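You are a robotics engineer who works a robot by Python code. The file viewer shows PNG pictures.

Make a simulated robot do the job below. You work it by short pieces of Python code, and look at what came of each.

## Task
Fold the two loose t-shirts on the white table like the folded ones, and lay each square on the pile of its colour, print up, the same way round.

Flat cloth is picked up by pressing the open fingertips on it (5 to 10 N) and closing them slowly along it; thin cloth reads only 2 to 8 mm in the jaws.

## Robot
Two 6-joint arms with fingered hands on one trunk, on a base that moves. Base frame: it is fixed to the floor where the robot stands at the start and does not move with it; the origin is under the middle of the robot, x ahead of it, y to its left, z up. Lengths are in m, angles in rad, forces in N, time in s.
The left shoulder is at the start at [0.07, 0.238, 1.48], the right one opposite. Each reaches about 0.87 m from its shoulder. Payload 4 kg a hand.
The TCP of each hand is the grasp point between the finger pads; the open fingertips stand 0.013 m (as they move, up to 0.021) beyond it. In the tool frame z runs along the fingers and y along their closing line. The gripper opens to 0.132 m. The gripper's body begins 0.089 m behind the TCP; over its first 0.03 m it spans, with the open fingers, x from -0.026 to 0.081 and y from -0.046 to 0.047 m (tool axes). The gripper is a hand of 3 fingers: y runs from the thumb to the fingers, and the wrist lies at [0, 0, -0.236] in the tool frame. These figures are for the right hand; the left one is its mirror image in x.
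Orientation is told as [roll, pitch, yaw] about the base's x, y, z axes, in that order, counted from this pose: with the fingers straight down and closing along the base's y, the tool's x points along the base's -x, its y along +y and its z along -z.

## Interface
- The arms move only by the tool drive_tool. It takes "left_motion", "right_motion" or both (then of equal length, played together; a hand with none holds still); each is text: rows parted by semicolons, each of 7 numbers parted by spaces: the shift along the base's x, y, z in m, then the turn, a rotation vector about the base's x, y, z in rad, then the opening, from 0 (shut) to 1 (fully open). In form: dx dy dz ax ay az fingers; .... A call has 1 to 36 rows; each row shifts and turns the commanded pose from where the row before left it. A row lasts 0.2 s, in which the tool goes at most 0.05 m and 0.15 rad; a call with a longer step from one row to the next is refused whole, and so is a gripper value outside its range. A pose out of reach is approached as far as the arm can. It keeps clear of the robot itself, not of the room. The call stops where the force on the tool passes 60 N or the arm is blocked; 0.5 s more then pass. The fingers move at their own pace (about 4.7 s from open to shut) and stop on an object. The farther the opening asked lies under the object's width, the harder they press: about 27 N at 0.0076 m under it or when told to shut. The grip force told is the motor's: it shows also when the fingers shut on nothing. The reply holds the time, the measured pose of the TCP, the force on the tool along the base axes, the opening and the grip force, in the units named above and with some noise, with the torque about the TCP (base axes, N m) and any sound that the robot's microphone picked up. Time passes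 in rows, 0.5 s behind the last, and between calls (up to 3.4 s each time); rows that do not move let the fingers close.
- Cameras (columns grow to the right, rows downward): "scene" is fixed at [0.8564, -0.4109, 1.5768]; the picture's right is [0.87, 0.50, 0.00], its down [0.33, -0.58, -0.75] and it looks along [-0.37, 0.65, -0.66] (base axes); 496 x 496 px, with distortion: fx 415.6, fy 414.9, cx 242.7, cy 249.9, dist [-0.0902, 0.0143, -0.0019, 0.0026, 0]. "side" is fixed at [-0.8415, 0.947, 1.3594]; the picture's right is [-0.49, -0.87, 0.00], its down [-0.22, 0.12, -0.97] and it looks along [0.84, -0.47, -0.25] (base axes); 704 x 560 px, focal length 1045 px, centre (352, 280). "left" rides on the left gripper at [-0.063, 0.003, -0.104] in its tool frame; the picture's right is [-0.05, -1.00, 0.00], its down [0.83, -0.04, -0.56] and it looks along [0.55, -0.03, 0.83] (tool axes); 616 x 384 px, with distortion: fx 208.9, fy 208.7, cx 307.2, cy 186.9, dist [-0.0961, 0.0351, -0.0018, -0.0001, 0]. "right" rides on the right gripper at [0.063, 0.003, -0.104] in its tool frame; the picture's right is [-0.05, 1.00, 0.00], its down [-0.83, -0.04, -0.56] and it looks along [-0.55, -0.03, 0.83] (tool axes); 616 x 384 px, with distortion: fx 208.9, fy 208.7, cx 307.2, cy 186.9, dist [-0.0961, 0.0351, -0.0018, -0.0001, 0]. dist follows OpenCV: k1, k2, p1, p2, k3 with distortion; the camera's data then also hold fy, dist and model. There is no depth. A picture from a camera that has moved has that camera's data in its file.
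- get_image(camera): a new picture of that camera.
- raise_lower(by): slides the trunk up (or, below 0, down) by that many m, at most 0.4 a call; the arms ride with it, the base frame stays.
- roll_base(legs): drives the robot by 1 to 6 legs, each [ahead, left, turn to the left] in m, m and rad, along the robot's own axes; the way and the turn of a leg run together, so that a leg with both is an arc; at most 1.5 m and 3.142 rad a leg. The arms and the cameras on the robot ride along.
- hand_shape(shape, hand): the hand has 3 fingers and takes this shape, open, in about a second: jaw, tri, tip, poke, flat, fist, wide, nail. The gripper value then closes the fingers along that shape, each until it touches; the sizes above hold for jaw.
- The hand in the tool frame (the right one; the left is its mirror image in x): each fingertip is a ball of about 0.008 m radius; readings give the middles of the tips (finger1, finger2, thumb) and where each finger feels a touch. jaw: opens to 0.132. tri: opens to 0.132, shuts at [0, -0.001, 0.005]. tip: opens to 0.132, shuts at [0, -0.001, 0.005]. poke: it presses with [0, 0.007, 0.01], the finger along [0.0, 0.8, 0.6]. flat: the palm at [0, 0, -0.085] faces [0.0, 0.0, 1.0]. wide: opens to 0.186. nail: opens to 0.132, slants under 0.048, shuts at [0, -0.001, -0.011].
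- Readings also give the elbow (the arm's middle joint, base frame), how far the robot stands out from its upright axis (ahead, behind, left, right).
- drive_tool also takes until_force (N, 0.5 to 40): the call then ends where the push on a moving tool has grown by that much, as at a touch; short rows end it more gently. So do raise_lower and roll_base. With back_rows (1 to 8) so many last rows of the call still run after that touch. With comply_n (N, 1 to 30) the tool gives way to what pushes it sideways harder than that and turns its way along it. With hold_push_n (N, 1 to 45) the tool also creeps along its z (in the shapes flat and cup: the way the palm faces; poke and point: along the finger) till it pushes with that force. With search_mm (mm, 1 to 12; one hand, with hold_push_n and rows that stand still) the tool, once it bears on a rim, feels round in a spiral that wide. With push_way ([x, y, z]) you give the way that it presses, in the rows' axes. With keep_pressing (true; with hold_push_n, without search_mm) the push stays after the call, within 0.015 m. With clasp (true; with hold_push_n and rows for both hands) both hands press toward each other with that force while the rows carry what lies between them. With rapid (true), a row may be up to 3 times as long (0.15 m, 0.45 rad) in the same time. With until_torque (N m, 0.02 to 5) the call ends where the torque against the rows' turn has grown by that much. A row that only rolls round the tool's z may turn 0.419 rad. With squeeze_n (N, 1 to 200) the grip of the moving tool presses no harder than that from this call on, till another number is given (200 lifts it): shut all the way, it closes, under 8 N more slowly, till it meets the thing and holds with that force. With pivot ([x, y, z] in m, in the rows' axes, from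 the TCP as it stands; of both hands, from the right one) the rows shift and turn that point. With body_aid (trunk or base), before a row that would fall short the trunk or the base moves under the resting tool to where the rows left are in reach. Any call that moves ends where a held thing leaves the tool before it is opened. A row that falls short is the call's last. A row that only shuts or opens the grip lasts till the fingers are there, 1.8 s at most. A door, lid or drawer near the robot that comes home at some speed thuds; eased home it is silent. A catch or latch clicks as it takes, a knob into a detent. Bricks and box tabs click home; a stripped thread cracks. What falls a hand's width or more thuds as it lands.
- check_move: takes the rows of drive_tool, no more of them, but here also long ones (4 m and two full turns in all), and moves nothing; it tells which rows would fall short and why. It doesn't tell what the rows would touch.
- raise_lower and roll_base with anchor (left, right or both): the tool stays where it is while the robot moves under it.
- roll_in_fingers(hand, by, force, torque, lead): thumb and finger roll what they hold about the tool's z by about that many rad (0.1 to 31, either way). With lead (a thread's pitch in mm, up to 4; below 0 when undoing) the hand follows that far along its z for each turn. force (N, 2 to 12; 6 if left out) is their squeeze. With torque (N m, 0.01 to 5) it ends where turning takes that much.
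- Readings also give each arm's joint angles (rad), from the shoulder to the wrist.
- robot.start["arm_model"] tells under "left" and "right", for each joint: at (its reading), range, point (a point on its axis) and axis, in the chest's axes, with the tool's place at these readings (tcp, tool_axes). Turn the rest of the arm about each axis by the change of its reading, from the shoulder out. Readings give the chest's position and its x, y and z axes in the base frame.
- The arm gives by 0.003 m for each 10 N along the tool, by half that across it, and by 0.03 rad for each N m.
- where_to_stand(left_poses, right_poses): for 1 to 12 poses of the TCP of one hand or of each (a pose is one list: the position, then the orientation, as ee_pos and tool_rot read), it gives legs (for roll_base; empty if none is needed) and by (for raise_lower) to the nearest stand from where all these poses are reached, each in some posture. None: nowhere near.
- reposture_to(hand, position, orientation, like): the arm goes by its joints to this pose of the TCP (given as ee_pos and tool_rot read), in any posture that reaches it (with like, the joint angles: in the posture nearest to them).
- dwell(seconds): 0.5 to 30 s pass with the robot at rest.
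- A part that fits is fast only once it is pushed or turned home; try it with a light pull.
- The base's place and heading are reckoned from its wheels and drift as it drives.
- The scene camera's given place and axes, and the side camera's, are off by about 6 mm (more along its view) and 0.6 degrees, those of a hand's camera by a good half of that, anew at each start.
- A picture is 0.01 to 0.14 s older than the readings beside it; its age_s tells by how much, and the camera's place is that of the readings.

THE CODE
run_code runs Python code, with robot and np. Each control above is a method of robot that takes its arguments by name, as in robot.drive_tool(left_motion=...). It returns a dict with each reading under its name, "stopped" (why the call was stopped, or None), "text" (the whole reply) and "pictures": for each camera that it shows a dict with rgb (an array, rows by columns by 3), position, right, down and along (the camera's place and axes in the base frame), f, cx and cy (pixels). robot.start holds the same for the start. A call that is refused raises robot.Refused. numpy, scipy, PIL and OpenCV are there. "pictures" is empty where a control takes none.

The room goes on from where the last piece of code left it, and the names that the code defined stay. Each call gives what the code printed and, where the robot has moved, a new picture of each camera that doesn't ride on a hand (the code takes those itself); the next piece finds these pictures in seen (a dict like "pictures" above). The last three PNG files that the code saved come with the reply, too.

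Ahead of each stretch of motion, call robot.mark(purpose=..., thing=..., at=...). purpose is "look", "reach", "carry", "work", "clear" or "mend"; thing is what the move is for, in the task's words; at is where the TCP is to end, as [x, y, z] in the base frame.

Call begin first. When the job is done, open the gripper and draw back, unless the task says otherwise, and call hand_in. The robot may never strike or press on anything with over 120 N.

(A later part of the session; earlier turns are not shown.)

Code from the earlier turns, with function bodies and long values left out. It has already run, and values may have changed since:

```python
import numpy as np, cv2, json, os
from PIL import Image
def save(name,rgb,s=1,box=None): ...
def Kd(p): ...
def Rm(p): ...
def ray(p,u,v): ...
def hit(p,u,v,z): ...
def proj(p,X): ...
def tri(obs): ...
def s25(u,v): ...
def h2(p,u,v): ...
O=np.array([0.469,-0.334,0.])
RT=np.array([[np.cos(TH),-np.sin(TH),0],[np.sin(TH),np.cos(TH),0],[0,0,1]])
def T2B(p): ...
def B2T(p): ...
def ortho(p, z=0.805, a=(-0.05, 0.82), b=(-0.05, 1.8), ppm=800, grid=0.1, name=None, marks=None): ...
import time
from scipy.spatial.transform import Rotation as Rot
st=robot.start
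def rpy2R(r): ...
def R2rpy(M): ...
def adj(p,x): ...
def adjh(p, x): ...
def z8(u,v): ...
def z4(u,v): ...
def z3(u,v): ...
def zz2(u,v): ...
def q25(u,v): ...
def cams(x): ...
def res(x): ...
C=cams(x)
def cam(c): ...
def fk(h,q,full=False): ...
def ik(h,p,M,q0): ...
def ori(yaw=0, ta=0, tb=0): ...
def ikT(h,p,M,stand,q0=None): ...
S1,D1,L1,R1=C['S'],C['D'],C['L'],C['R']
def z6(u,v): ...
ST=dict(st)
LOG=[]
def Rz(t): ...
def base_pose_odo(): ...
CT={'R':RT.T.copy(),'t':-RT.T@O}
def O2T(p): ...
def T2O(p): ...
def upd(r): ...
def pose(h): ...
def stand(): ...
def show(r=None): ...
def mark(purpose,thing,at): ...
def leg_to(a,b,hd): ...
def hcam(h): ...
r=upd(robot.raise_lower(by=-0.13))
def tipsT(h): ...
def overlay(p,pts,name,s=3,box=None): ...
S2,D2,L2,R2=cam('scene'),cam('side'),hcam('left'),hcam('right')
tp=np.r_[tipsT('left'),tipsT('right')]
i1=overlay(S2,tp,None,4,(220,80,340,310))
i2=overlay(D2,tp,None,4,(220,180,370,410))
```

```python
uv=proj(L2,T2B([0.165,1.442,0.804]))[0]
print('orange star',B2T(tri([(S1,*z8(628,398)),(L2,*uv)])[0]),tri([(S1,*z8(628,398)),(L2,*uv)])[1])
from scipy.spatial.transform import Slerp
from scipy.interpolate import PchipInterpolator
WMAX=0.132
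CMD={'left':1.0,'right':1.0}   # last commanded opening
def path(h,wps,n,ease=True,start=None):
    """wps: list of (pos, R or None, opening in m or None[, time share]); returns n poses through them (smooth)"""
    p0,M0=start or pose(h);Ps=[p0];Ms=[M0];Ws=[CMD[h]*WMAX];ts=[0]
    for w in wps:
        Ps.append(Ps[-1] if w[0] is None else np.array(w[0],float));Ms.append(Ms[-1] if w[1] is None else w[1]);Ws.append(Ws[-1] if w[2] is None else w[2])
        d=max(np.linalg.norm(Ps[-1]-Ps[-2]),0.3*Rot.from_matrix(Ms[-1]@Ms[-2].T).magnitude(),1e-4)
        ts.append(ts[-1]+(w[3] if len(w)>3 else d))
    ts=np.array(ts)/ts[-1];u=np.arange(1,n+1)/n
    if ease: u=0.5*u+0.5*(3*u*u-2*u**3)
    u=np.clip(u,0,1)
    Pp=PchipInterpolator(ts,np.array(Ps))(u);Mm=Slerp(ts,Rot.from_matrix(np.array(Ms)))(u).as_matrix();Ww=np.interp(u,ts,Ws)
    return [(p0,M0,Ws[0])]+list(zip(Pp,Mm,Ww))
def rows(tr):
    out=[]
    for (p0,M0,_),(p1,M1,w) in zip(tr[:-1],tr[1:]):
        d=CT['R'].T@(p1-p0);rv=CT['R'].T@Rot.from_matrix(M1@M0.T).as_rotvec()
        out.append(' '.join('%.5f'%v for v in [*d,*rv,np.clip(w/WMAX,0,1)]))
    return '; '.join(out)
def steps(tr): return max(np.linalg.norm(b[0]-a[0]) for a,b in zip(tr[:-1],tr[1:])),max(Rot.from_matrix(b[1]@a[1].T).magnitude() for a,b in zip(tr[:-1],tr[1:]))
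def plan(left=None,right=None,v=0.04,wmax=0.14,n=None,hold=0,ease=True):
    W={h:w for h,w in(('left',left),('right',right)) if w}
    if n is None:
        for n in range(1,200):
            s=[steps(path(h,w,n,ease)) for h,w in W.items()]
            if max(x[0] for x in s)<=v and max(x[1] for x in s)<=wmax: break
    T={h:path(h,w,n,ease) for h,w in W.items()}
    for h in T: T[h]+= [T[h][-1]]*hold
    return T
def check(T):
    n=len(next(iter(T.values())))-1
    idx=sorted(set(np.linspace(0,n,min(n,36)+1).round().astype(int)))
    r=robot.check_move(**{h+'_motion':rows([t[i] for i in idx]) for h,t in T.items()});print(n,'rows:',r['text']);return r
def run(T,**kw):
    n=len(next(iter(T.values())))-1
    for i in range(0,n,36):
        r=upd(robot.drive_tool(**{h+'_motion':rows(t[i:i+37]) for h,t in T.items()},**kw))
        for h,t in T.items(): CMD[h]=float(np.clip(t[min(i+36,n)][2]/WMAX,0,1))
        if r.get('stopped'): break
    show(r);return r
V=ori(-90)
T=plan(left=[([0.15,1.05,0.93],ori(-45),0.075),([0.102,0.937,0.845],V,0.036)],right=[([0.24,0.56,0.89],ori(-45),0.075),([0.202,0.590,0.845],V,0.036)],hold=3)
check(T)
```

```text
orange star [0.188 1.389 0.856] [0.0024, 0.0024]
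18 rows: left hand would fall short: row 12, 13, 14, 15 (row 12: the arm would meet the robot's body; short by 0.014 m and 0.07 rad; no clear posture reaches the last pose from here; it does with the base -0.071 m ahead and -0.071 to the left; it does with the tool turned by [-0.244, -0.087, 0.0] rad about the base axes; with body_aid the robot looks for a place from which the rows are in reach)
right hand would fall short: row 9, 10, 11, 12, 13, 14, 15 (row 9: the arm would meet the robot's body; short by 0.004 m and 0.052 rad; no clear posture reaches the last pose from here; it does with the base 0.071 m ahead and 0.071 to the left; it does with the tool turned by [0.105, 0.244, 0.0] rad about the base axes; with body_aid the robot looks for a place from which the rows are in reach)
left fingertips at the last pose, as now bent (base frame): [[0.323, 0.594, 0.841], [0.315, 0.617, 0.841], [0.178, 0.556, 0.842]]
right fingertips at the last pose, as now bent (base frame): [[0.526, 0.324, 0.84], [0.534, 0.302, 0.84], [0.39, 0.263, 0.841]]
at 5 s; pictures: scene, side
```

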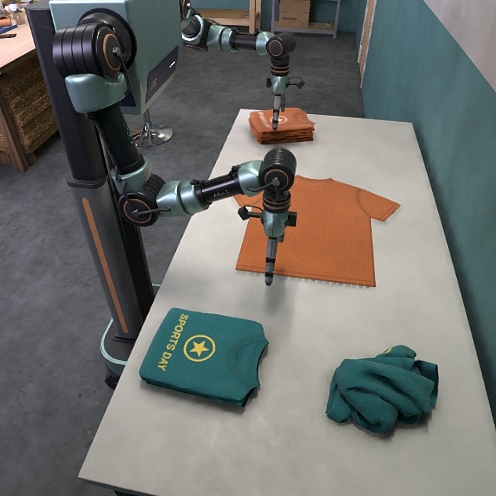

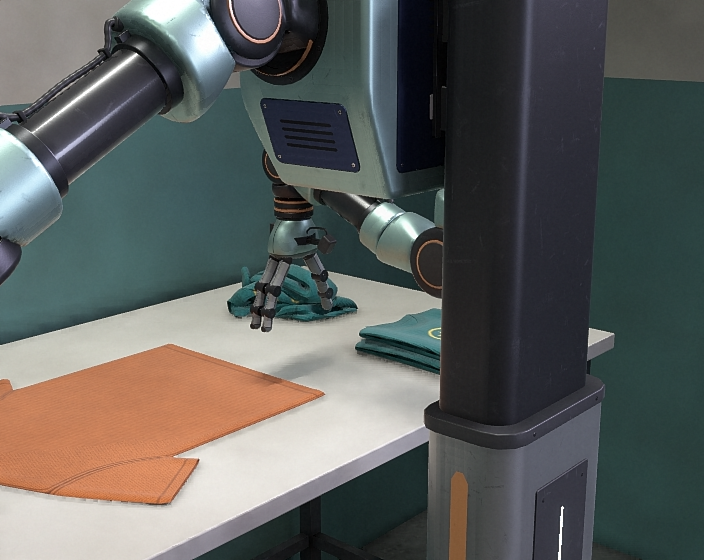

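```python
def ok1(h,p,M):
    p0,M0=pose(h)
    r=robot.check_move(**{h+'_motion':rows([(p0,M0,.05),(np.array(p,float),M,.05)])})
    return ('fall short' not in r['text']),r['text']
s=stand();t0=time.time()
for z in(0.815,0.93):
  for a in (0.1,0.2,0.28,0.35,0.4,0.44):
    lo,hi=0.0,0.3
    okk,tx=ok1('right',[a,s[1]-hi,z],V)
    if not okk: print(a,z,'no',tx[:120]);continue
    for i in range(5):
        m=(lo+hi)/2
        if ok1('right',[a,s[1]-m,z],V)[0]: hi=m
        else: lo=m
    q,e,pts=ikT('right',[a,s[1]-hi,z],V,s)
    print('fwd',round(a-s[0],3),z,'min lateral',round(hi,3),q,round(e,3),ok1('right',[a,s[1]-lo,z],V)[1][40:100])
print(time.time()-t0)
```

```text
fwd 0.26 0.815 min lateral 0.216 [-0.504 -0.114  0.     2.154 -0.101 -1.648 -0.049] 0.0 1: the arm would meet the robot's body; short by 0.014 m and
fwd 0.36 0.815 min lateral 0.197 [-0.18  -0.151  0.     1.904 -0.151 -1.722 -0.036] 0.0 1: the arm would meet the robot's body; short by 0.013 m and
fwd 0.44 0.815 min lateral 0.178 [ 0.072 -0.166  0.     1.636 -0.168 -1.709  0.003] 0.0 1: the arm would meet the robot's body; short by 0.018 m and
fwd 0.51 0.815 min lateral 0.169 [ 0.302 -0.15   0.     1.341 -0.144 -1.648  0.048] 0.0 1: the arm would meet the robot's body; short by 0.013 m and
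fwd 0.56 0.815 min lateral 0.131 [ 0.502 -0.198  0.     1.031 -0.174 -1.544  0.115] 0.0 1: the arm would meet the robot's body; short by 0.08 m and 
fwd 0.6 0.815 min lateral 0.103 [ 0.73  -0.217  0.     0.644 -0.165 -1.39   0.19 ] 0.0 1: the arm would meet the robot's body; short by 0.126 m and
0.1 0.93 no right hand would fall short: row 1 (row 1: joint 5 at its end (1 is at the shoulder); short by 0.168 m and 1.396 rad; an
0.2 0.93 no right hand would fall short: row 1 (row 1: joint 5 at its end (1 is at the shoulder); short by 0.087 m and 1.292 rad; an
0.28 0.93 no right hand would fall short: row 1 (row 1: joint 5 at its end (1 is at the shoulder); short by 0.051 m and 1.117 rad; th
fwd 0.51 0.93 min lateral 0.178 [ 0.353 -0.165  0.     1.631 -0.172 -1.977  0.002] 0.003 1: the arm would meet the robot's body; short by 0.019 m and
fwd 0.56 0.93 min lateral 0.141 [ 0.522 -0.22   0.     1.365 -0.202 -1.893  0.061] 0.0 1: the arm would meet the robot's body; short by 0.073 m and
fwd 0.6 0.93 min lateral 0.112 [ 0.678 -0.243  0.     1.098 -0.194 -1.788  0.126] 0.0 1: the arm would meet the robot's body; short by 0.115 m and
5.275103569030762
at 5 s; pictures: scene, side
```

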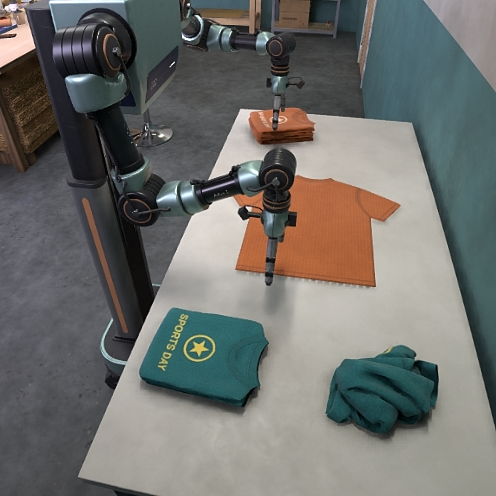

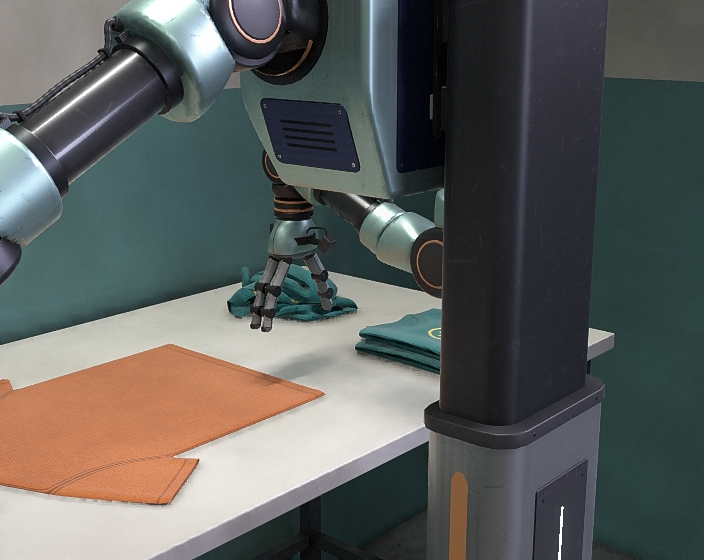

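```python
VL=ori(-90,ta=-2.5,tb=-12);VR=ori(-90,ta=-2,tb=9)
T=plan(left=[([0.15,1.05,0.92],ori(-45,5,-6),0.07),([0.098,0.938,0.84],VL,0.034)],right=[([0.24,0.56,0.875],ori(-45,5,5),0.07),([0.196,0.590,0.84],VR,0.034)],hold=3)
check(T)
def feas(h,tr,s=None,q0=None,verbose=False):
    s=s or stand();q=q0 if q0 is not None else np.array(ST[h+'_joint angles']);out=[]
    for p,M,w in tr:
        q,e,pts=ikT(h,p,M,s,q);lim=np.interp(q[0],[-0.5,-0.2,0.3,0.5,0.7,1.2],[-0.115,-0.152,-0.16,-0.21,-0.24,-0.28])
        out.append((e,q[1]-lim,q[5]+2.0,q[3],pts[3][2]))
        if verbose: print(h,p,q,round(e,3),round(q[1]-lim,3))
    o=np.array(out);print(h,'max err %.3f  body margin %.3f  wrist margin %.2f  elbow min %.2f  elbow z min %.2f'%(o[:,0].max(),o[:,1].min(),o[:,2].min(),o[:,3].min(),o[:,4].min()));return q
feas('left',[([0.098,0.938,0.813],VL,0),([0.14,0.938,0.87],ori(-90,15,-12),0),([0.25,0.938,0.915],ori(-90,12,-12),0),([0.34,0.938,0.88],ori(-90,0,-12),0),([0.39,0.938,0.83],ori(-90,-10,-10),0),([0.44,0.938,0.86],ori(-90,0,-10),0)],verbose=True)
feas('right',[([0.196,0.59,0.813],VR,0),([0.22,0.59,0.85],ori(-90,5,9),0),([0.26,0.59,0.86],ori(-90,0,9),0),([0.30,0.59,0.83],ori(-90,-15,9),0)],verbose=True);
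```

```text
18 rows: every row is in reach
left fingertips at the last pose, as now bent (base frame): [[0.319, 0.593, 0.835], [0.311, 0.615, 0.83], [0.175, 0.555, 0.84]]
right fingertips at the last pose, as now bent (base frame): [[0.52, 0.323, 0.834], [0.528, 0.3, 0.831], [0.384, 0.261, 0.838]]
left [0.098, 0.938, 0.813] [-0.456 -0.079  0.     2.101  0.138 -1.698 -0.033] 0.0 0.041
left [0.14, 0.938, 0.87] [-0.549 -0.115  0.     2.311  0.132 -1.516 -0.077] 0.0 -0.0
left [0.25, 0.938, 0.915] [-0.095 -0.09   0.     2.119  0.129 -1.819  0.013] 0.0 0.063
left [0.34, 0.938, 0.88] [ 0.3   -0.05   0.     1.546  0.169 -1.844  0.047] 0.0 0.11
left [0.39, 0.938, 0.83] [ 0.631 -0.051  0.     0.871  0.138 -1.676  0.022] 0.0 0.179
left [0.44, 0.938, 0.86] [ 0.656 -0.052  0.     0.936  0.134 -1.591  0.021] 0.0 0.182
left max err 0.000  body margin -0.000  wrist margin 0.16  elbow min 0.87  elbow z min 1.03
right [0.196, 0.59, 0.813] [-0.167 -0.099  0.     1.881  0.059 -1.75   0.009] 0.0 0.053
right [0.22, 0.59, 0.85] [-0.17  -0.116  0.     1.998  0.043 -1.743 -0.002] 0.0 0.036
right [0.26, 0.59, 0.86] [ 0.025 -0.091  0.     1.835  0.068 -1.859  0.036] 0.0 0.064
right [0.3, 0.59, 0.83] [ 0.333 -0.055  0.     1.323  0.12  -1.913  0.064] 0.0 0.114
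right max err 0.000  body margin 0.036  wrist margin 0.09  elbow min 1.32  elbow z min 1.03
at 5 s; pictures: scene, side
```

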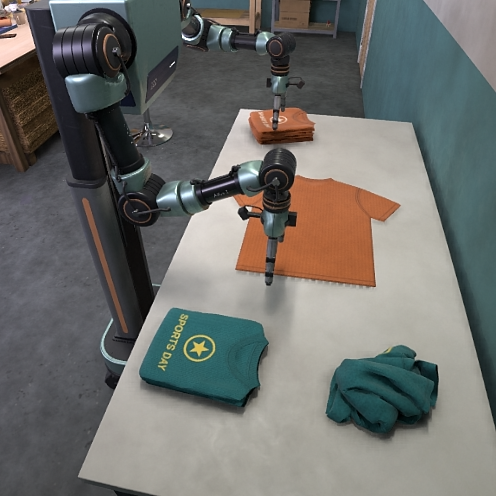

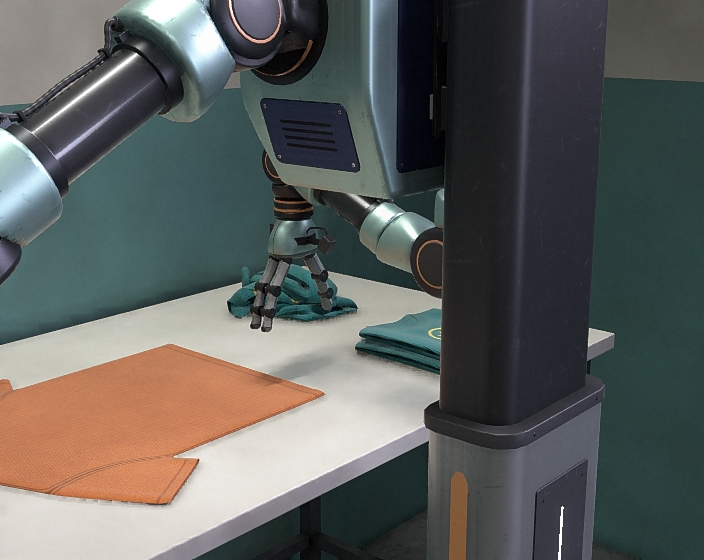

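```python
VL=ori(-90,ta=4,tb=-12.5);VR=ori(-90,ta=4,tb=9)
T=plan(left=[([0.15,1.05,0.92],ori(-45,5,-6),0.07),([0.101,0.939,0.835],VL,0.034)],right=[([0.24,0.56,0.875],ori(-45,5,5),0.07),([0.198,0.591,0.835],VR,0.034)],hold=3)
r=check(T)
if 'fall short' not in r['text']:
    mark('reach','orange t-shirt',[0.101,0.939,0.815])
    r=run(T)
    print(tipsT('left'),tipsT('right'),ST['left_fingertips'])
    def hands(zl=0.804,s=1.6):
        ims=[]
        for h in('left','right'):
            p=hcam(h);tp=tipsT(h).copy();tp[:,2]=zl
            ims.append(overlay(p,tp,None,s))
        Image.fromarray(np.vstack(ims)).save('h.png')
    hands(s=2)
```

```text
18 rows: every row is in reach
left fingertips at the last pose, as now bent (base frame): [[0.322, 0.596, 0.838], [0.314, 0.618, 0.833], [0.178, 0.556, 0.826]]
right fingertips at the last pose, as now bent (base frame): [[0.522, 0.324, 0.837], [0.53, 0.302, 0.833], [0.386, 0.264, 0.826]]
left [0.099 0.938 0.835] rpy [  4. -13. -90.] w 0.0334 gf 0.1 F [-0.134 -0.377 -0.5  ]
right [0.197 0.589 0.835] rpy [  4.   9. -90.] w 0.0338 gf 0.1 F [ 0.027 -0.222  0.3  ]
stand [-0.16   0.762  0.797  1.35 ] t 9.2
[[0.125 0.925 0.834]
 [0.124 0.949 0.83 ]
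 [0.073 0.937 0.83 ]] [[0.222 0.602 0.834]
 [0.222 0.579 0.83 ]
 [0.172 0.59  0.829]] [[-0.012, 0.0253, 0.0054], [0.0119, 0.0245, 0.0046], [-0.0003, -0.026, 0.0038]]
at 9 s; pictures: scene, side, h.png
```

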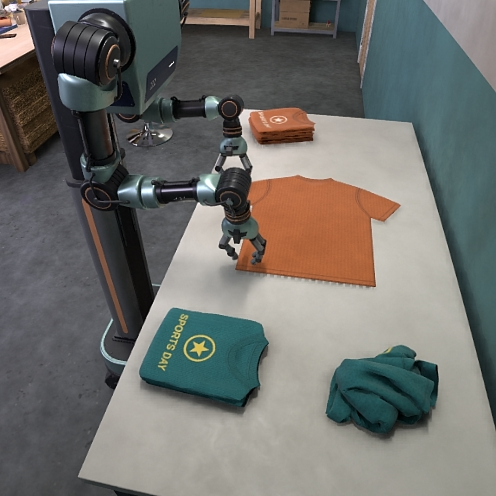

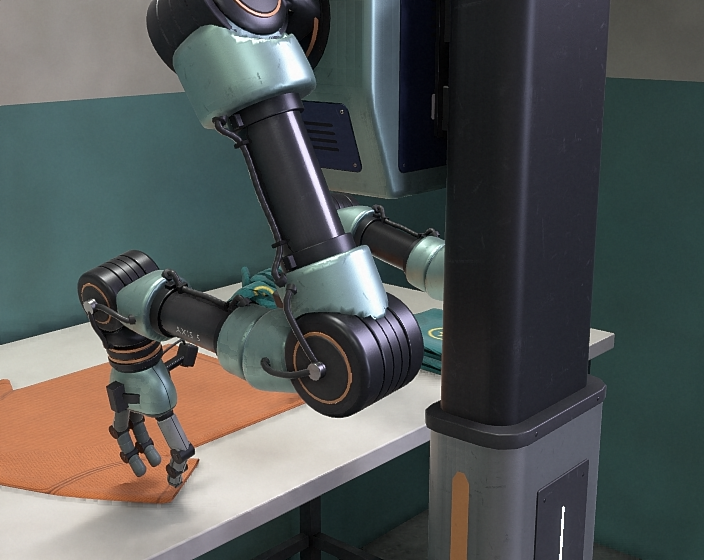

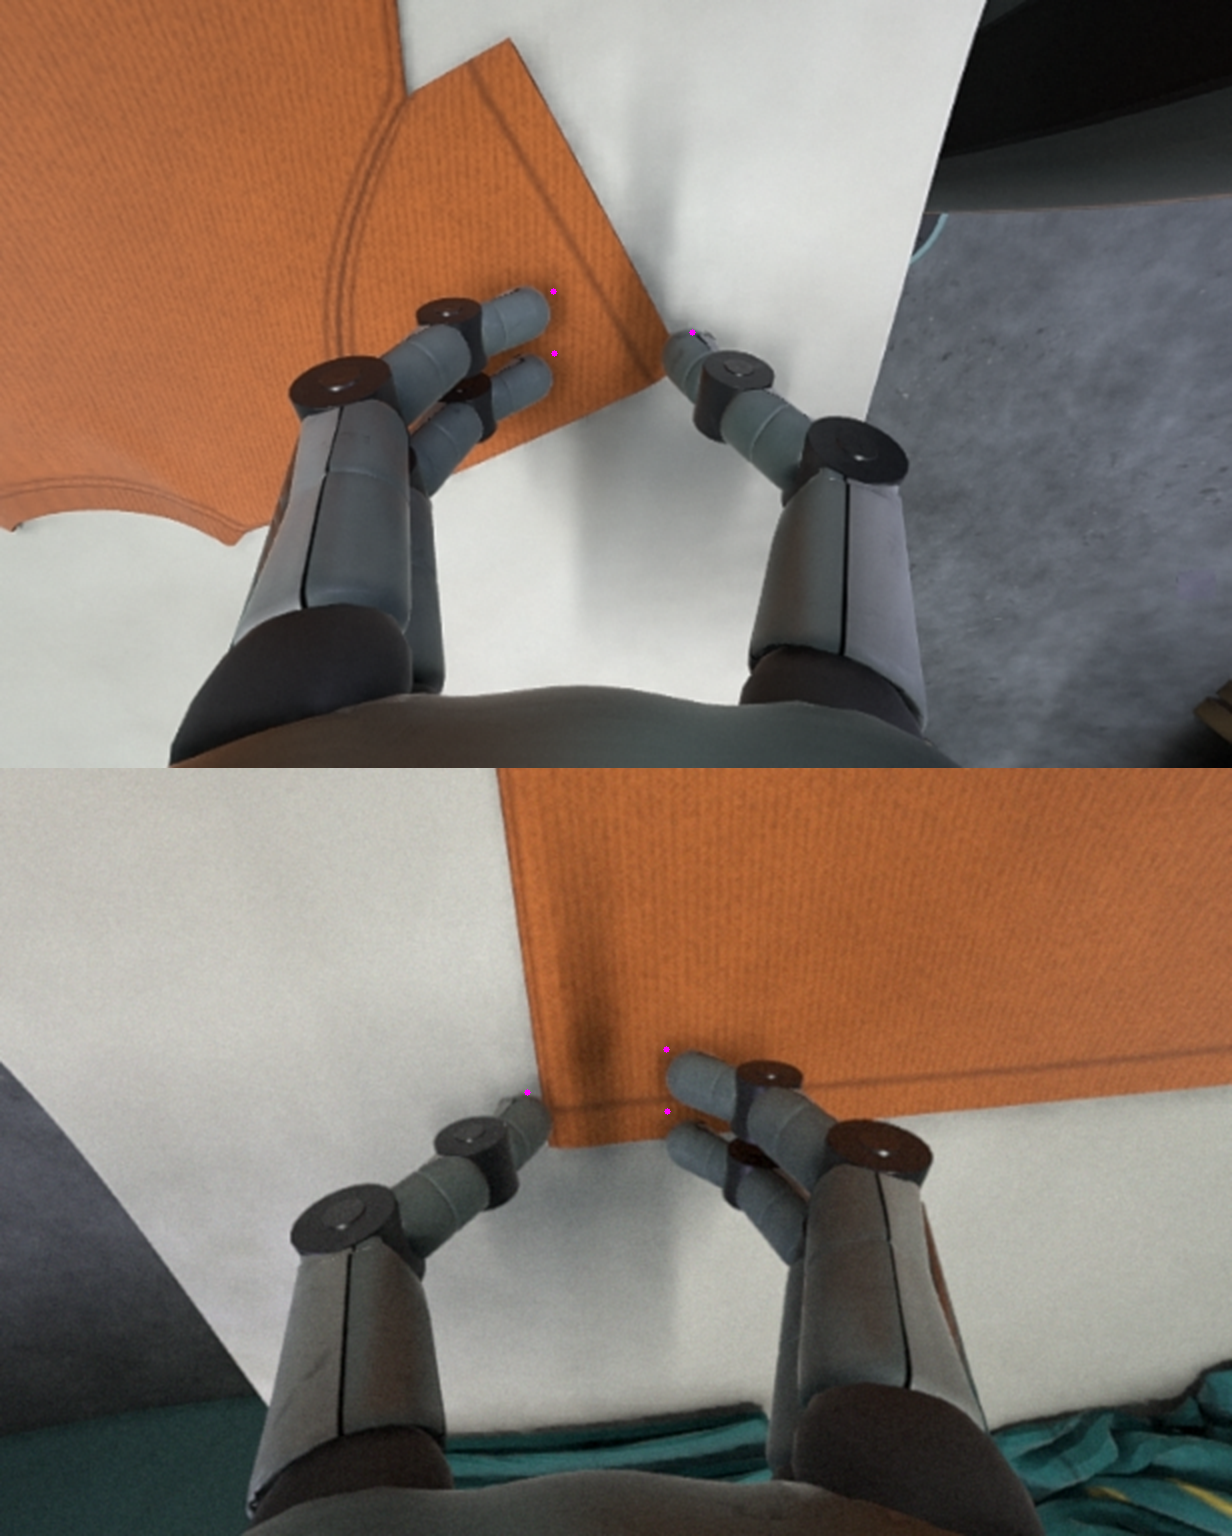

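```python
def rel(h,d): return pose(h)[0]+np.array(d,float)
mark('reach','orange t-shirt',[0.102,0.939,0.815])
T=plan(left=[(rel('left',[0.004,0.001,-0.018]),None,None)],right=[(rel('right',[0.002,0.001,-0.018]),None,None)],n=3)
r=run(T)
T=plan(left=[(None,None,None)],right=[(None,None,None)],n=4)
r=run(T,hold_push_n=7);print(r['text'])
print(tipsT('left'),tipsT('right'))
hands(s=2)
```

```text
left [0.103 0.938 0.818] rpy [  4. -13. -90.] w 0.0334 gf 0.1 F [-0.612 -0.525 -0.2  ]
right [0.2   0.591 0.817] rpy [  4.   9. -90.] w 0.0338 gf 0.1 F [-0.094  0.034  0.1  ]
stand [-0.16   0.762  0.797  1.35 ] t 10.3
  > left_touch: [-, -, [0.0053, -0.0281, 0.0139]]
  > right_touch: [-, -, [-0.0051, -0.0283, 0.0138]]
left [0.103 0.938 0.817] rpy [  4. -13. -90.] w 0.0333 gf 0.1 F [-0.921 -0.203  7.2  ]
right [0.199 0.591 0.817] rpy [  4.   9. -90.] w 0.0338 gf 0.0 F [-0.383 -0.182  7.6  ]
stand [-0.16   0.762  0.797  1.35 ] t 11.5
t: 11.5
left_ee_pos: [0.2514, 0.5847, 0.8168]
left_tool_rot: [0.07, -0.223, -1.236]
left_ft_force: [-0.8, -0.5, 7.2]
left_mean force: [-0.89, -0.3, 5.66]
left_moment: [0.06, 0.14, 0.01]
left_gripper_width: 0.0333
left_grip_force: 0.1
left_shape: jaw
left_fingertips: [[-0.012, 0.0253, 0.0054], [0.0119, 0.0245, 0.0046], [-0.0003, -0.026, 0.0038]]
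left_touch: [-, -, [0.0053, -0.0281, 0.0139]]
left_joint angles: [-0.534, -0.058, 0.0, 2.161, 0.176, -1.566, -0.038]
left_elbow: [-0.075, 0.51, 1.059]
right_ee_pos: [0.458, 0.2892, 0.8166]
right_tool_rot: [0.07, 0.155, -1.223]
right_ft_force: [-0.3, -0.3, 7.6]
right_mean force: [-0.47, -0.79, 6.45]
right_moment: [-0.12, 0.12, 0.0]
right_gripper_width: 0.0338
right_grip_force: 0.0
right_shape: jaw
right_fingertips: [[0.0121, 0.0246, 0.0051], [-0.0115, 0.0245, 0.0053], [0.0009, -0.0251, 0.0043]]
right_touch: [-, -, [-0.0051, -0.0283, 0.0138]]
right_joint angles: [-0.243, -0.122, 0.0, 1.96, 0.037, -1.649, -0.014]
right_elbow: [0.155, 0.15, 1.034]
left joints allow a turn about the tool's z of: [2.967, -2.967]
right joints allow a turn about the tool's z of: [2.967, -2.967]
trunk travel left (down, up): [-0.795, 0.145]
robot x, y, heading: [0.0631, 0.33, 0.356]
stands out: [0.42, 0.27, 0.3, 0.3]
chest position: [0.0641, 0.3277, 1.3498]
chest axes: [[0.9371, 0.3489, 0.0004], [-0.3489, 0.9371, -0.0001], [-0.0004, -0.0001, 1.0]]
[[0.129 0.926 0.816]
 [0.128 0.949 0.811]
 [0.078 0.937 0.811]] [[0.224 0.603 0.815]
 [0.224 0.58  0.811]
 [0.174 0.592 0.811]]
at 12 s; pictures: scene, side, h.png
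```

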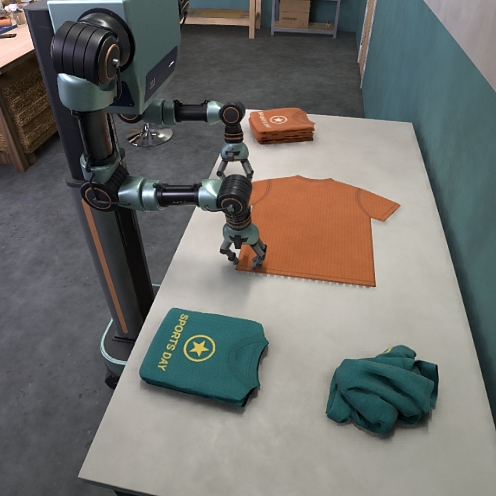

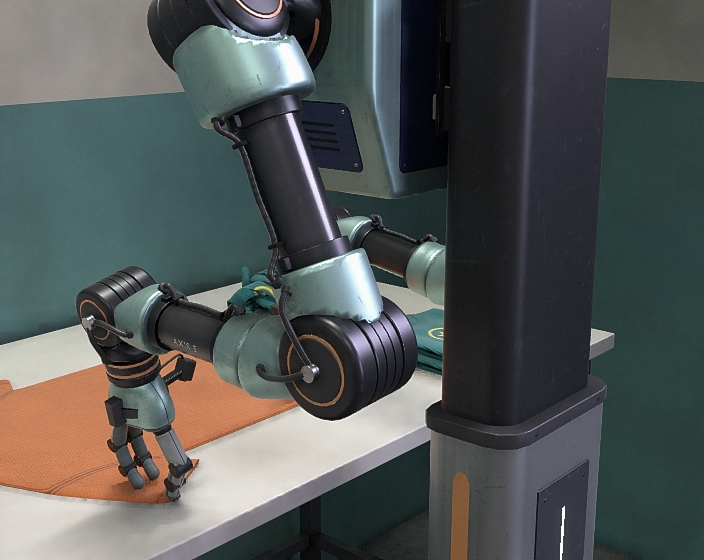

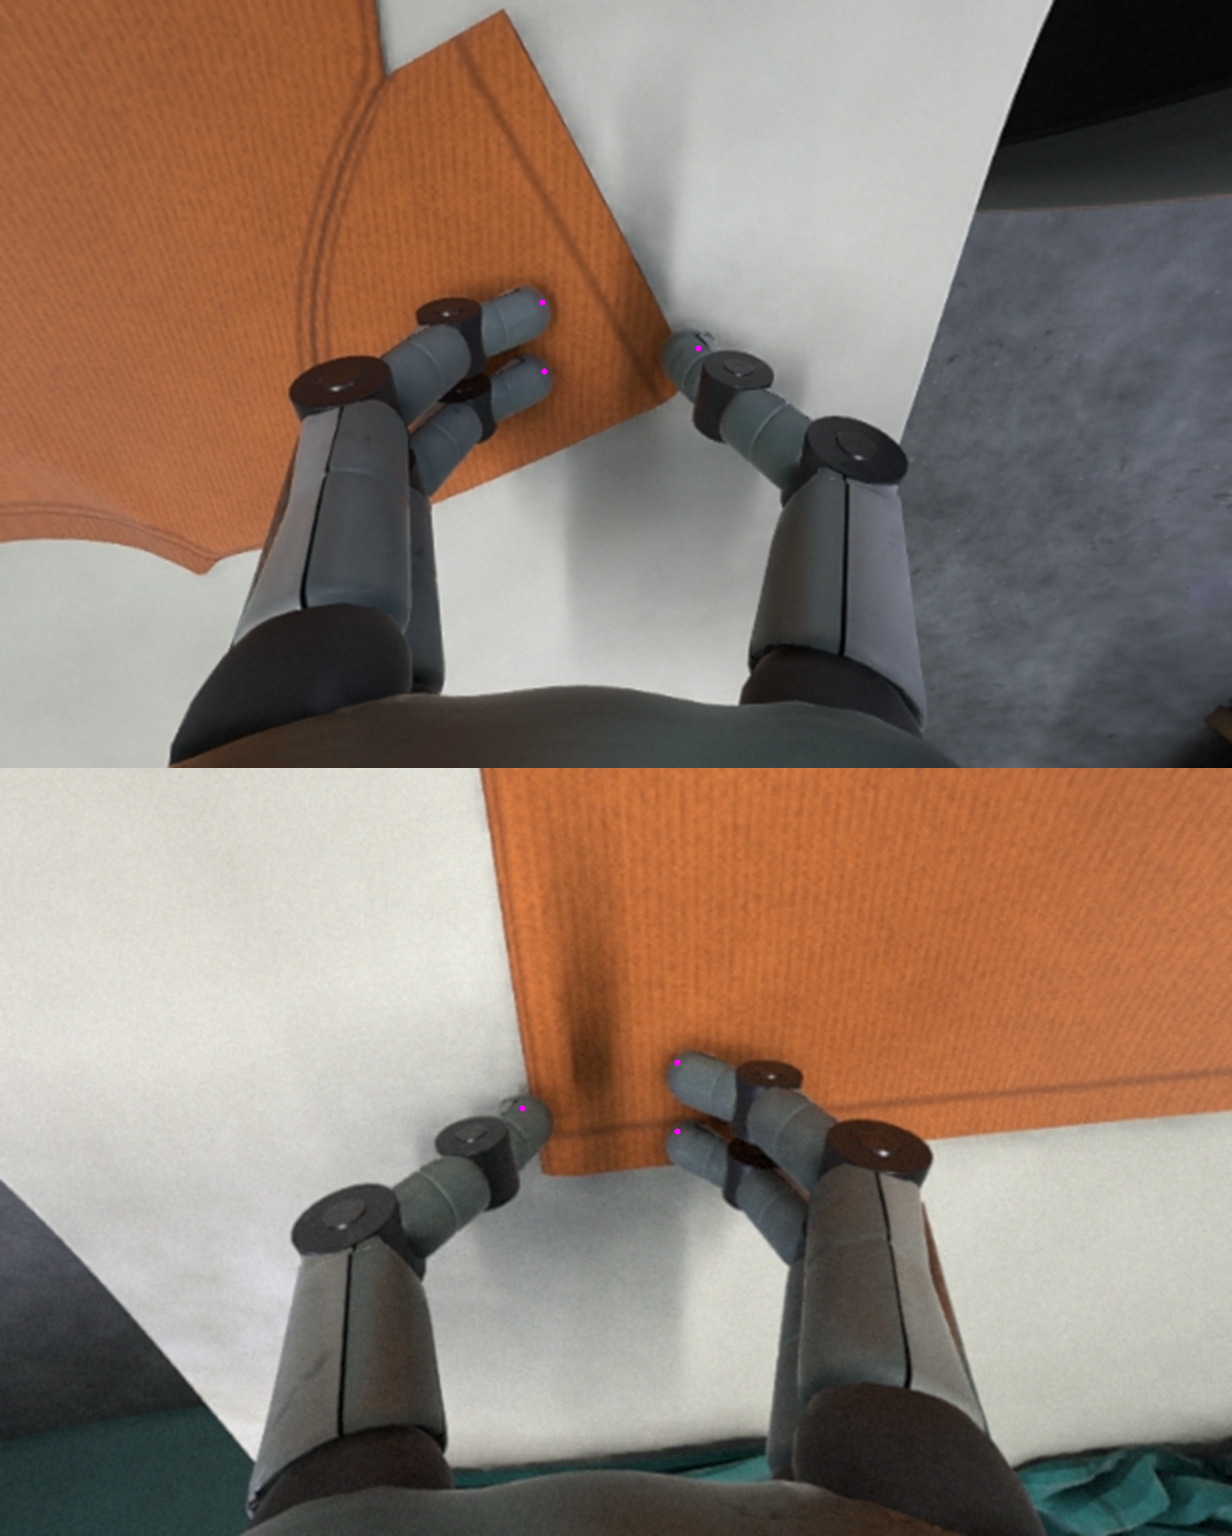

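```python
VL=ori(-90,ta=1,tb=-12.5);VR=ori(-90,ta=1,tb=9)
T=plan(left=[(None,VL,None,2),(rel('left',[0.012,0,0]),None,0,8)],right=[(None,VR,None,2),(rel('right',[0.012,0,0]),None,0,8)],n=11,ease=False,hold=3)
r=run(T,hold_push_n=7)
print(tipsT('left'),tipsT('right'))
hands(s=2)
```

```text
STOPPED stopped in row 10 (right hand): the held thing left the tool; the commanded pose is now the measured one
  > stopped in row 10 (right hand): the held thing left the tool; the commanded pose is now the measured one
left [0.109 0.938 0.815] rpy [  1. -12. -90.] w 0.0097 gf 26.4 F [-0.955 -0.297  4.6  ]
right [0.206 0.592 0.814] rpy [  1.   9. -90.] w 0.003 gf 21.3 F [0.444 0.054 3.9  ]
stand [-0.16   0.762  0.797  1.35 ] t 15.4
[[0.116 0.926 0.814]
 [0.116 0.95  0.81 ]
 [0.105 0.938 0.815]] [[0.21  0.604 0.813]
 [0.209 0.58  0.809]
 [0.203 0.592 0.814]]
at 16 s; pictures: scene, side, h.png
```

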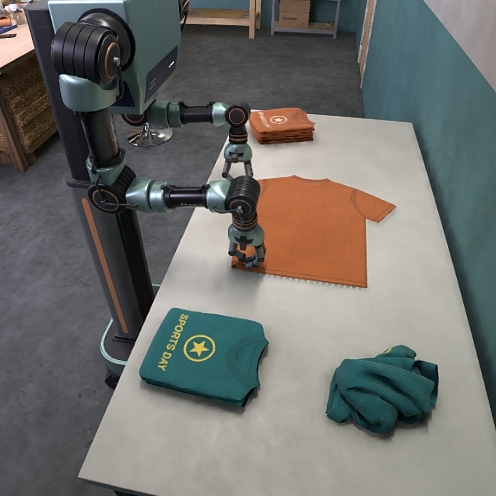

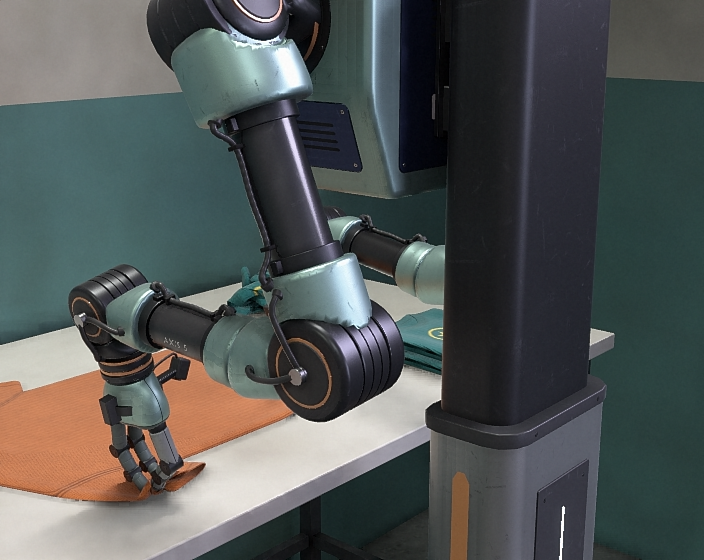

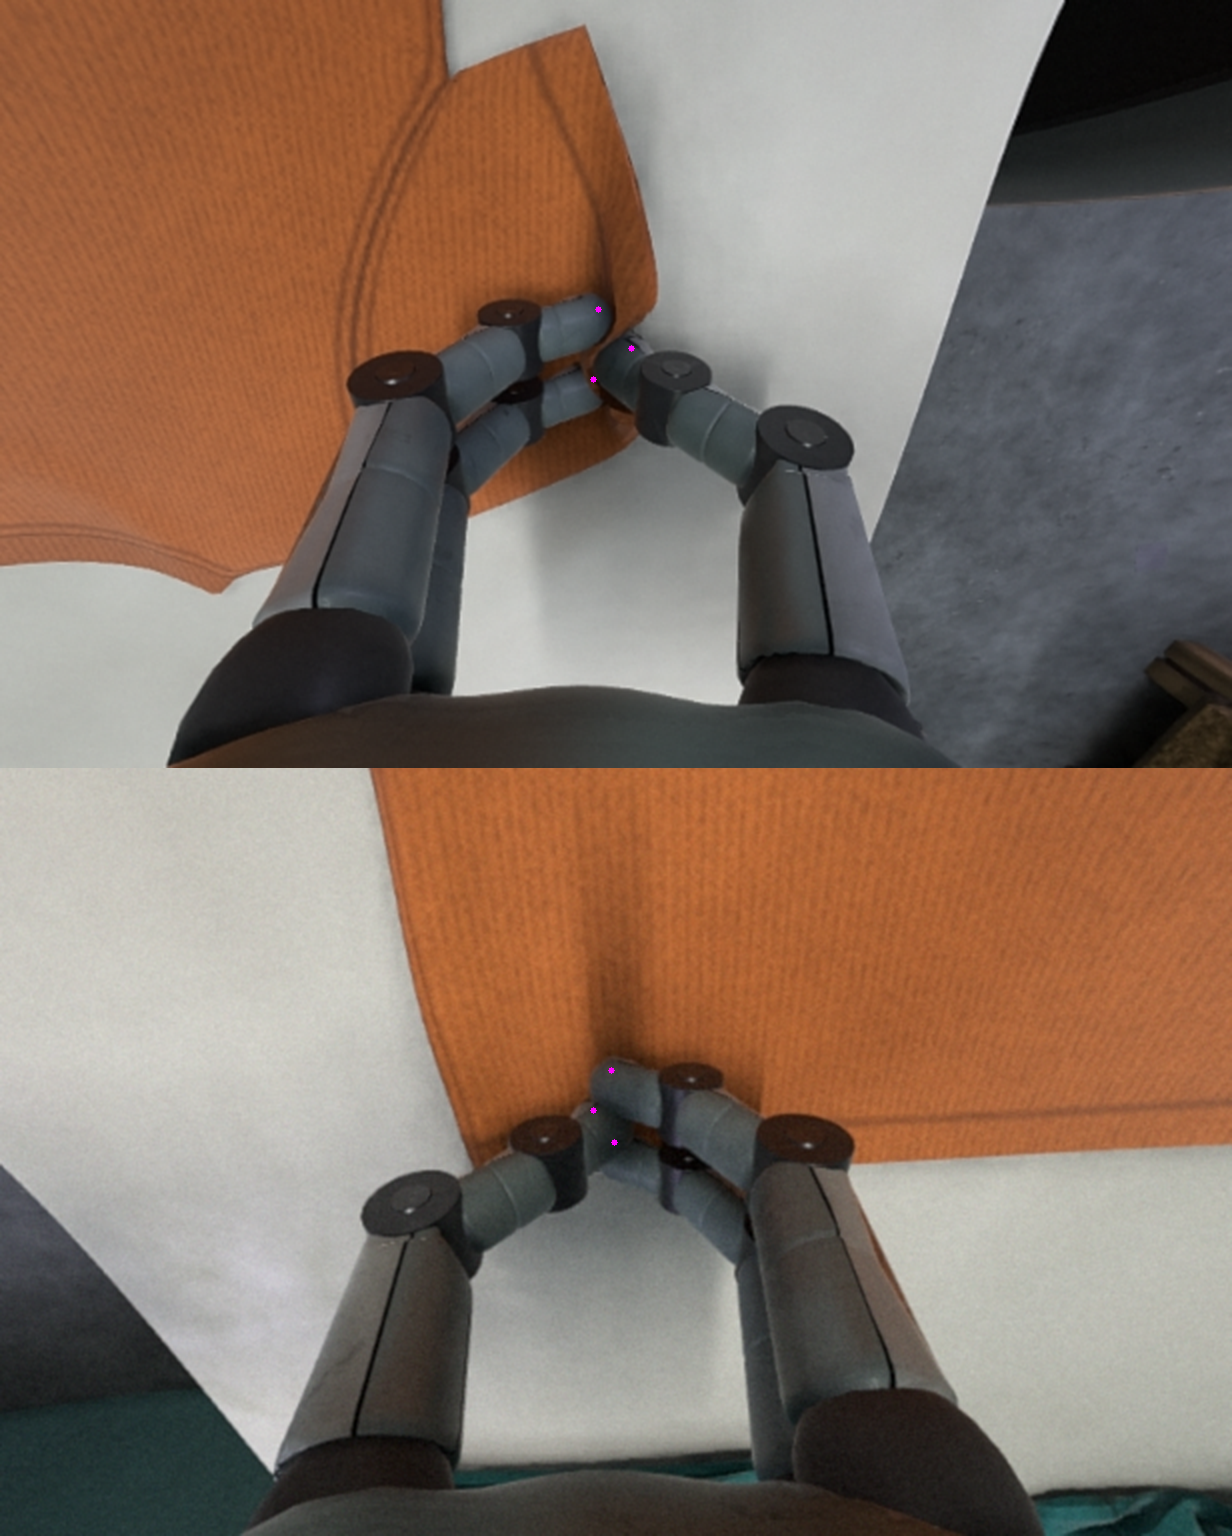

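```python
print(LOG[-1])
Lc,Rc,Dc=hcam('left'),hcam('right'),cam('side')
def gam(im,g=0.7): return np.clip((im/255.)**g*255,0,255)
save('a.png',gam(Lc['rgb']),7,(230,100,390,260))
save('b.png',gam(Dc['rgb']),8,(90,430,220,520))
save('c.png',gam(Rc['rgb']),7,(210,110,390,240))
```

```text
t: 15.4
left_ee_pos: [0.2572, 0.5862, 0.8147]
left_tool_rot: [0.021, -0.215, -1.232]
left_ft_force: [-0.8, -0.6, 4.6]
left_moment: [0.1, -0.03, 0.0]
left_gripper_width: 0.0097
left_grip_force: 26.4
left_shape: jaw
left_fingertips: [[-0.0116, 0.0065, 0.0034], [0.0123, 0.0072, 0.0019], [-0.0001, -0.0045, -0.0007]]
left_joint angles: [-0.478, -0.068, 0.0, 2.124, 0.157, -1.634, -0.035]
left_elbow: [-0.058, 0.513, 1.052]
right_ee_pos: [0.4647, 0.2926, 0.8138]
right_tool_rot: [0.023, 0.155, -1.232]
right_ft_force: [0.4, 0.2, 3.9]
right_moment: [-0.04, -0.08, -0.02]
right_gripper_width: 0.003
right_grip_force: 21.3
right_shape: jaw
right_fingertips: [[0.0121, 0.0037, 0.0028], [-0.0121, 0.0033, 0.0026], [0.0002, -0.0027, -0.0004]]
right_joint angles: [-0.187, -0.117, 0.0, 1.904, 0.04, -1.695, 0.002]
right_elbow: [0.172, 0.154, 1.032]
left joints allow a turn about the tool's z of: [2.967, -2.967]
right joints allow a turn about the tool's z of: [2.967, -2.967]
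trunk travel left (down, up): [-0.796, 0.144]
robot x, y, heading: [0.0631, 0.33, 0.356]
stands out: [0.41, 0.27, 0.3, 0.3]
chest position: [0.065, 0.328, 1.3497]
chest axes: [[0.9372, 0.3489, -0.0003], [-0.3489, 0.9372, 0.0], [0.0003, 0.0001, 1.0]]
stopped in row 10 (right hand): the held thing left the tool; the commanded pose is now the measured one
at 16 s; pictures: a.png, b.png, c.png
```

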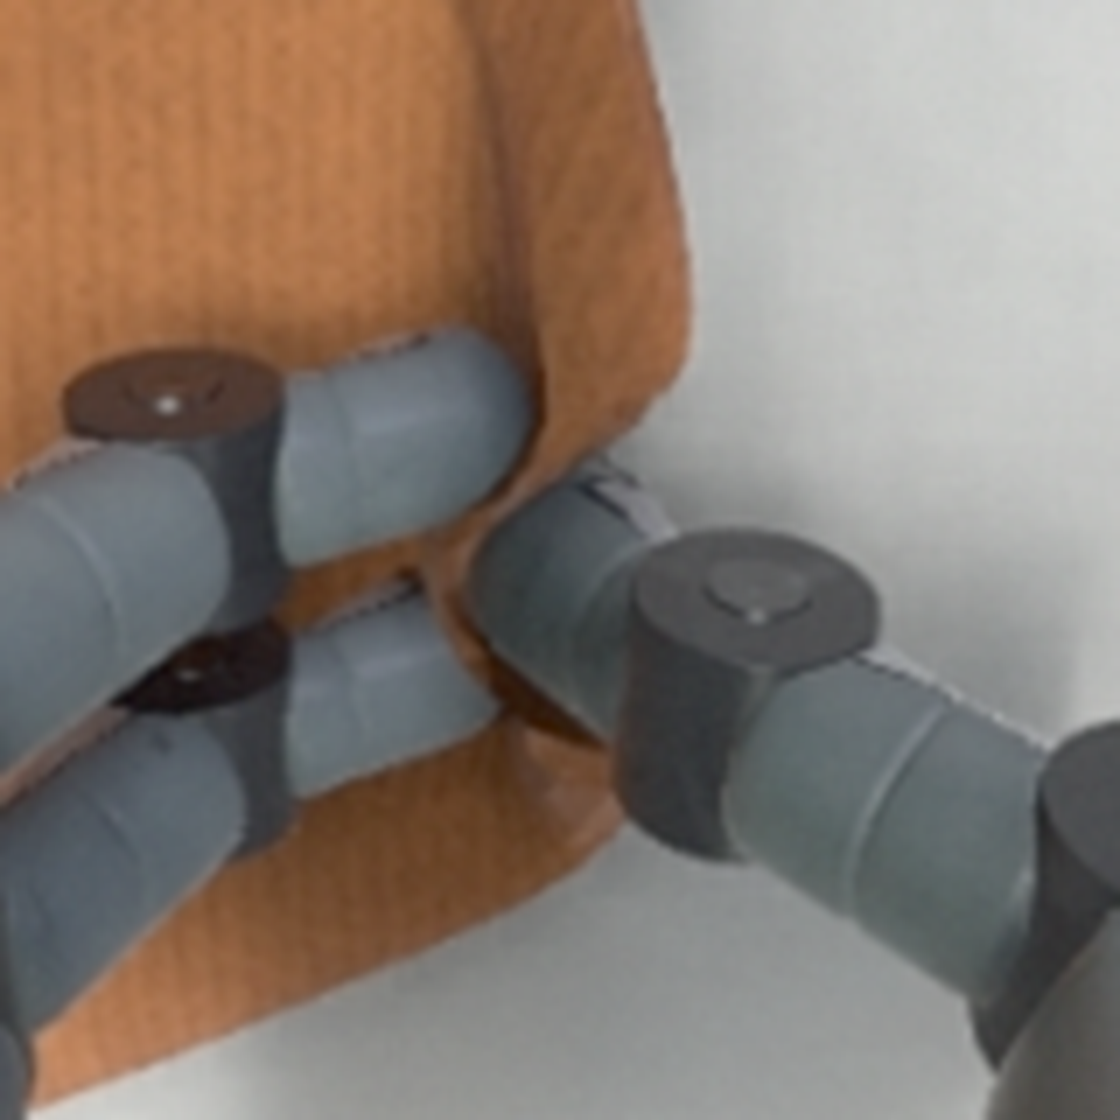

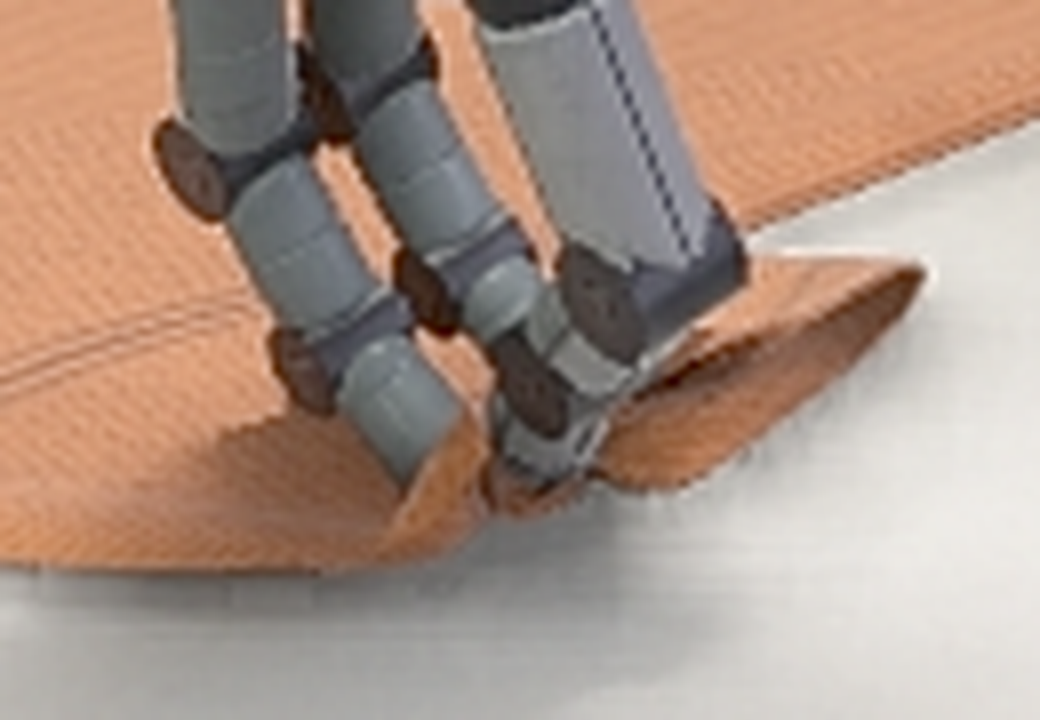

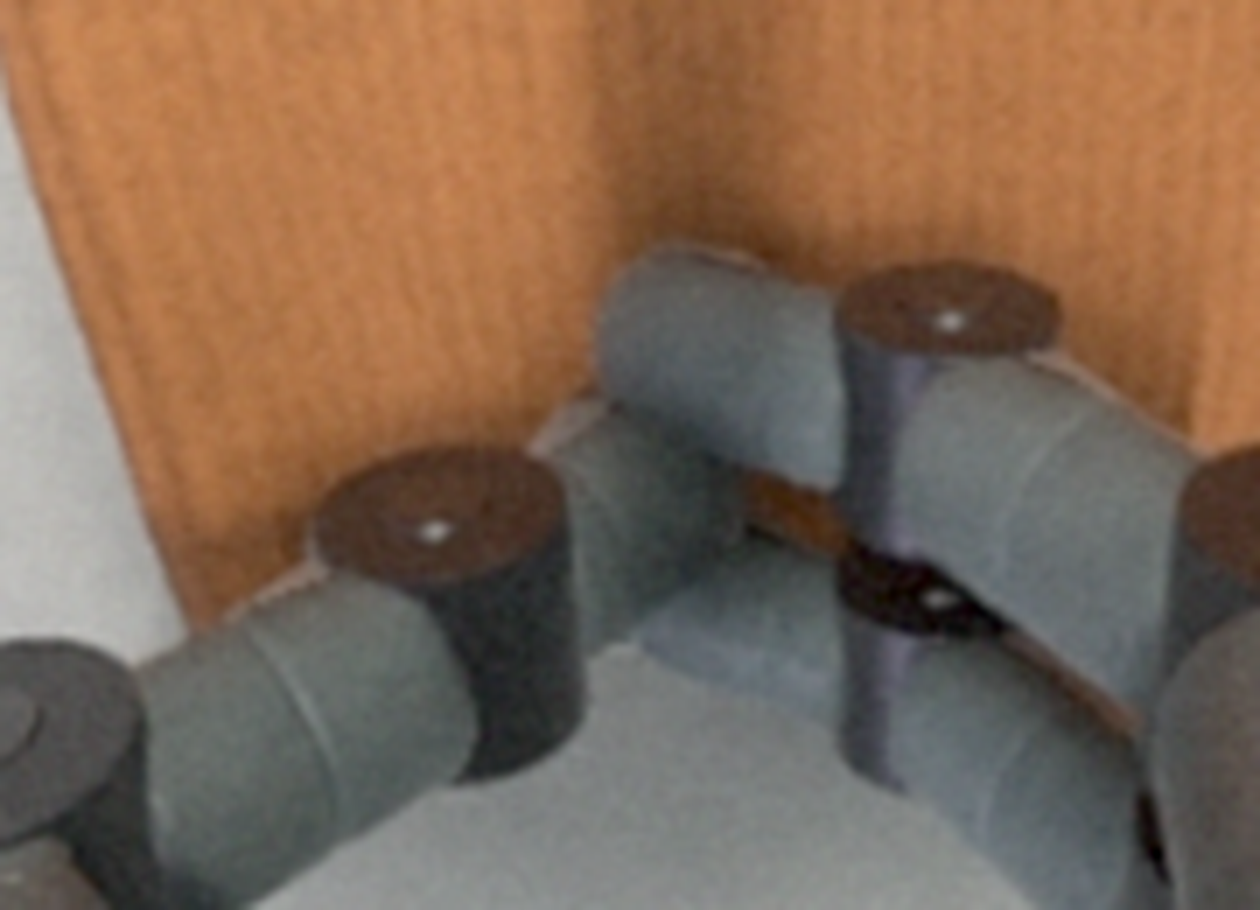

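```python
Rc=hcam('right')
for uv in [(375,770-768),(420,1000-768),(472,1168-768),(860,1163-768),(1230,1145-768)]:
    print(B2T(hit(Rc,*zz2(*uv),0.803)))
Sc=cam('scene')
ortho(Sc,z=0.804,a=(0.0,0.7),b=(0.5,1.15),ppm=1400,grid=0.05,name='c.png');
```

```text
[0.158 0.682 0.803]
[0.156 0.629 0.803]
[0.161 0.573 0.803]
[0.295 0.565 0.803]
[0.426 0.563 0.803]
at 16 s; pictures: c.png
```

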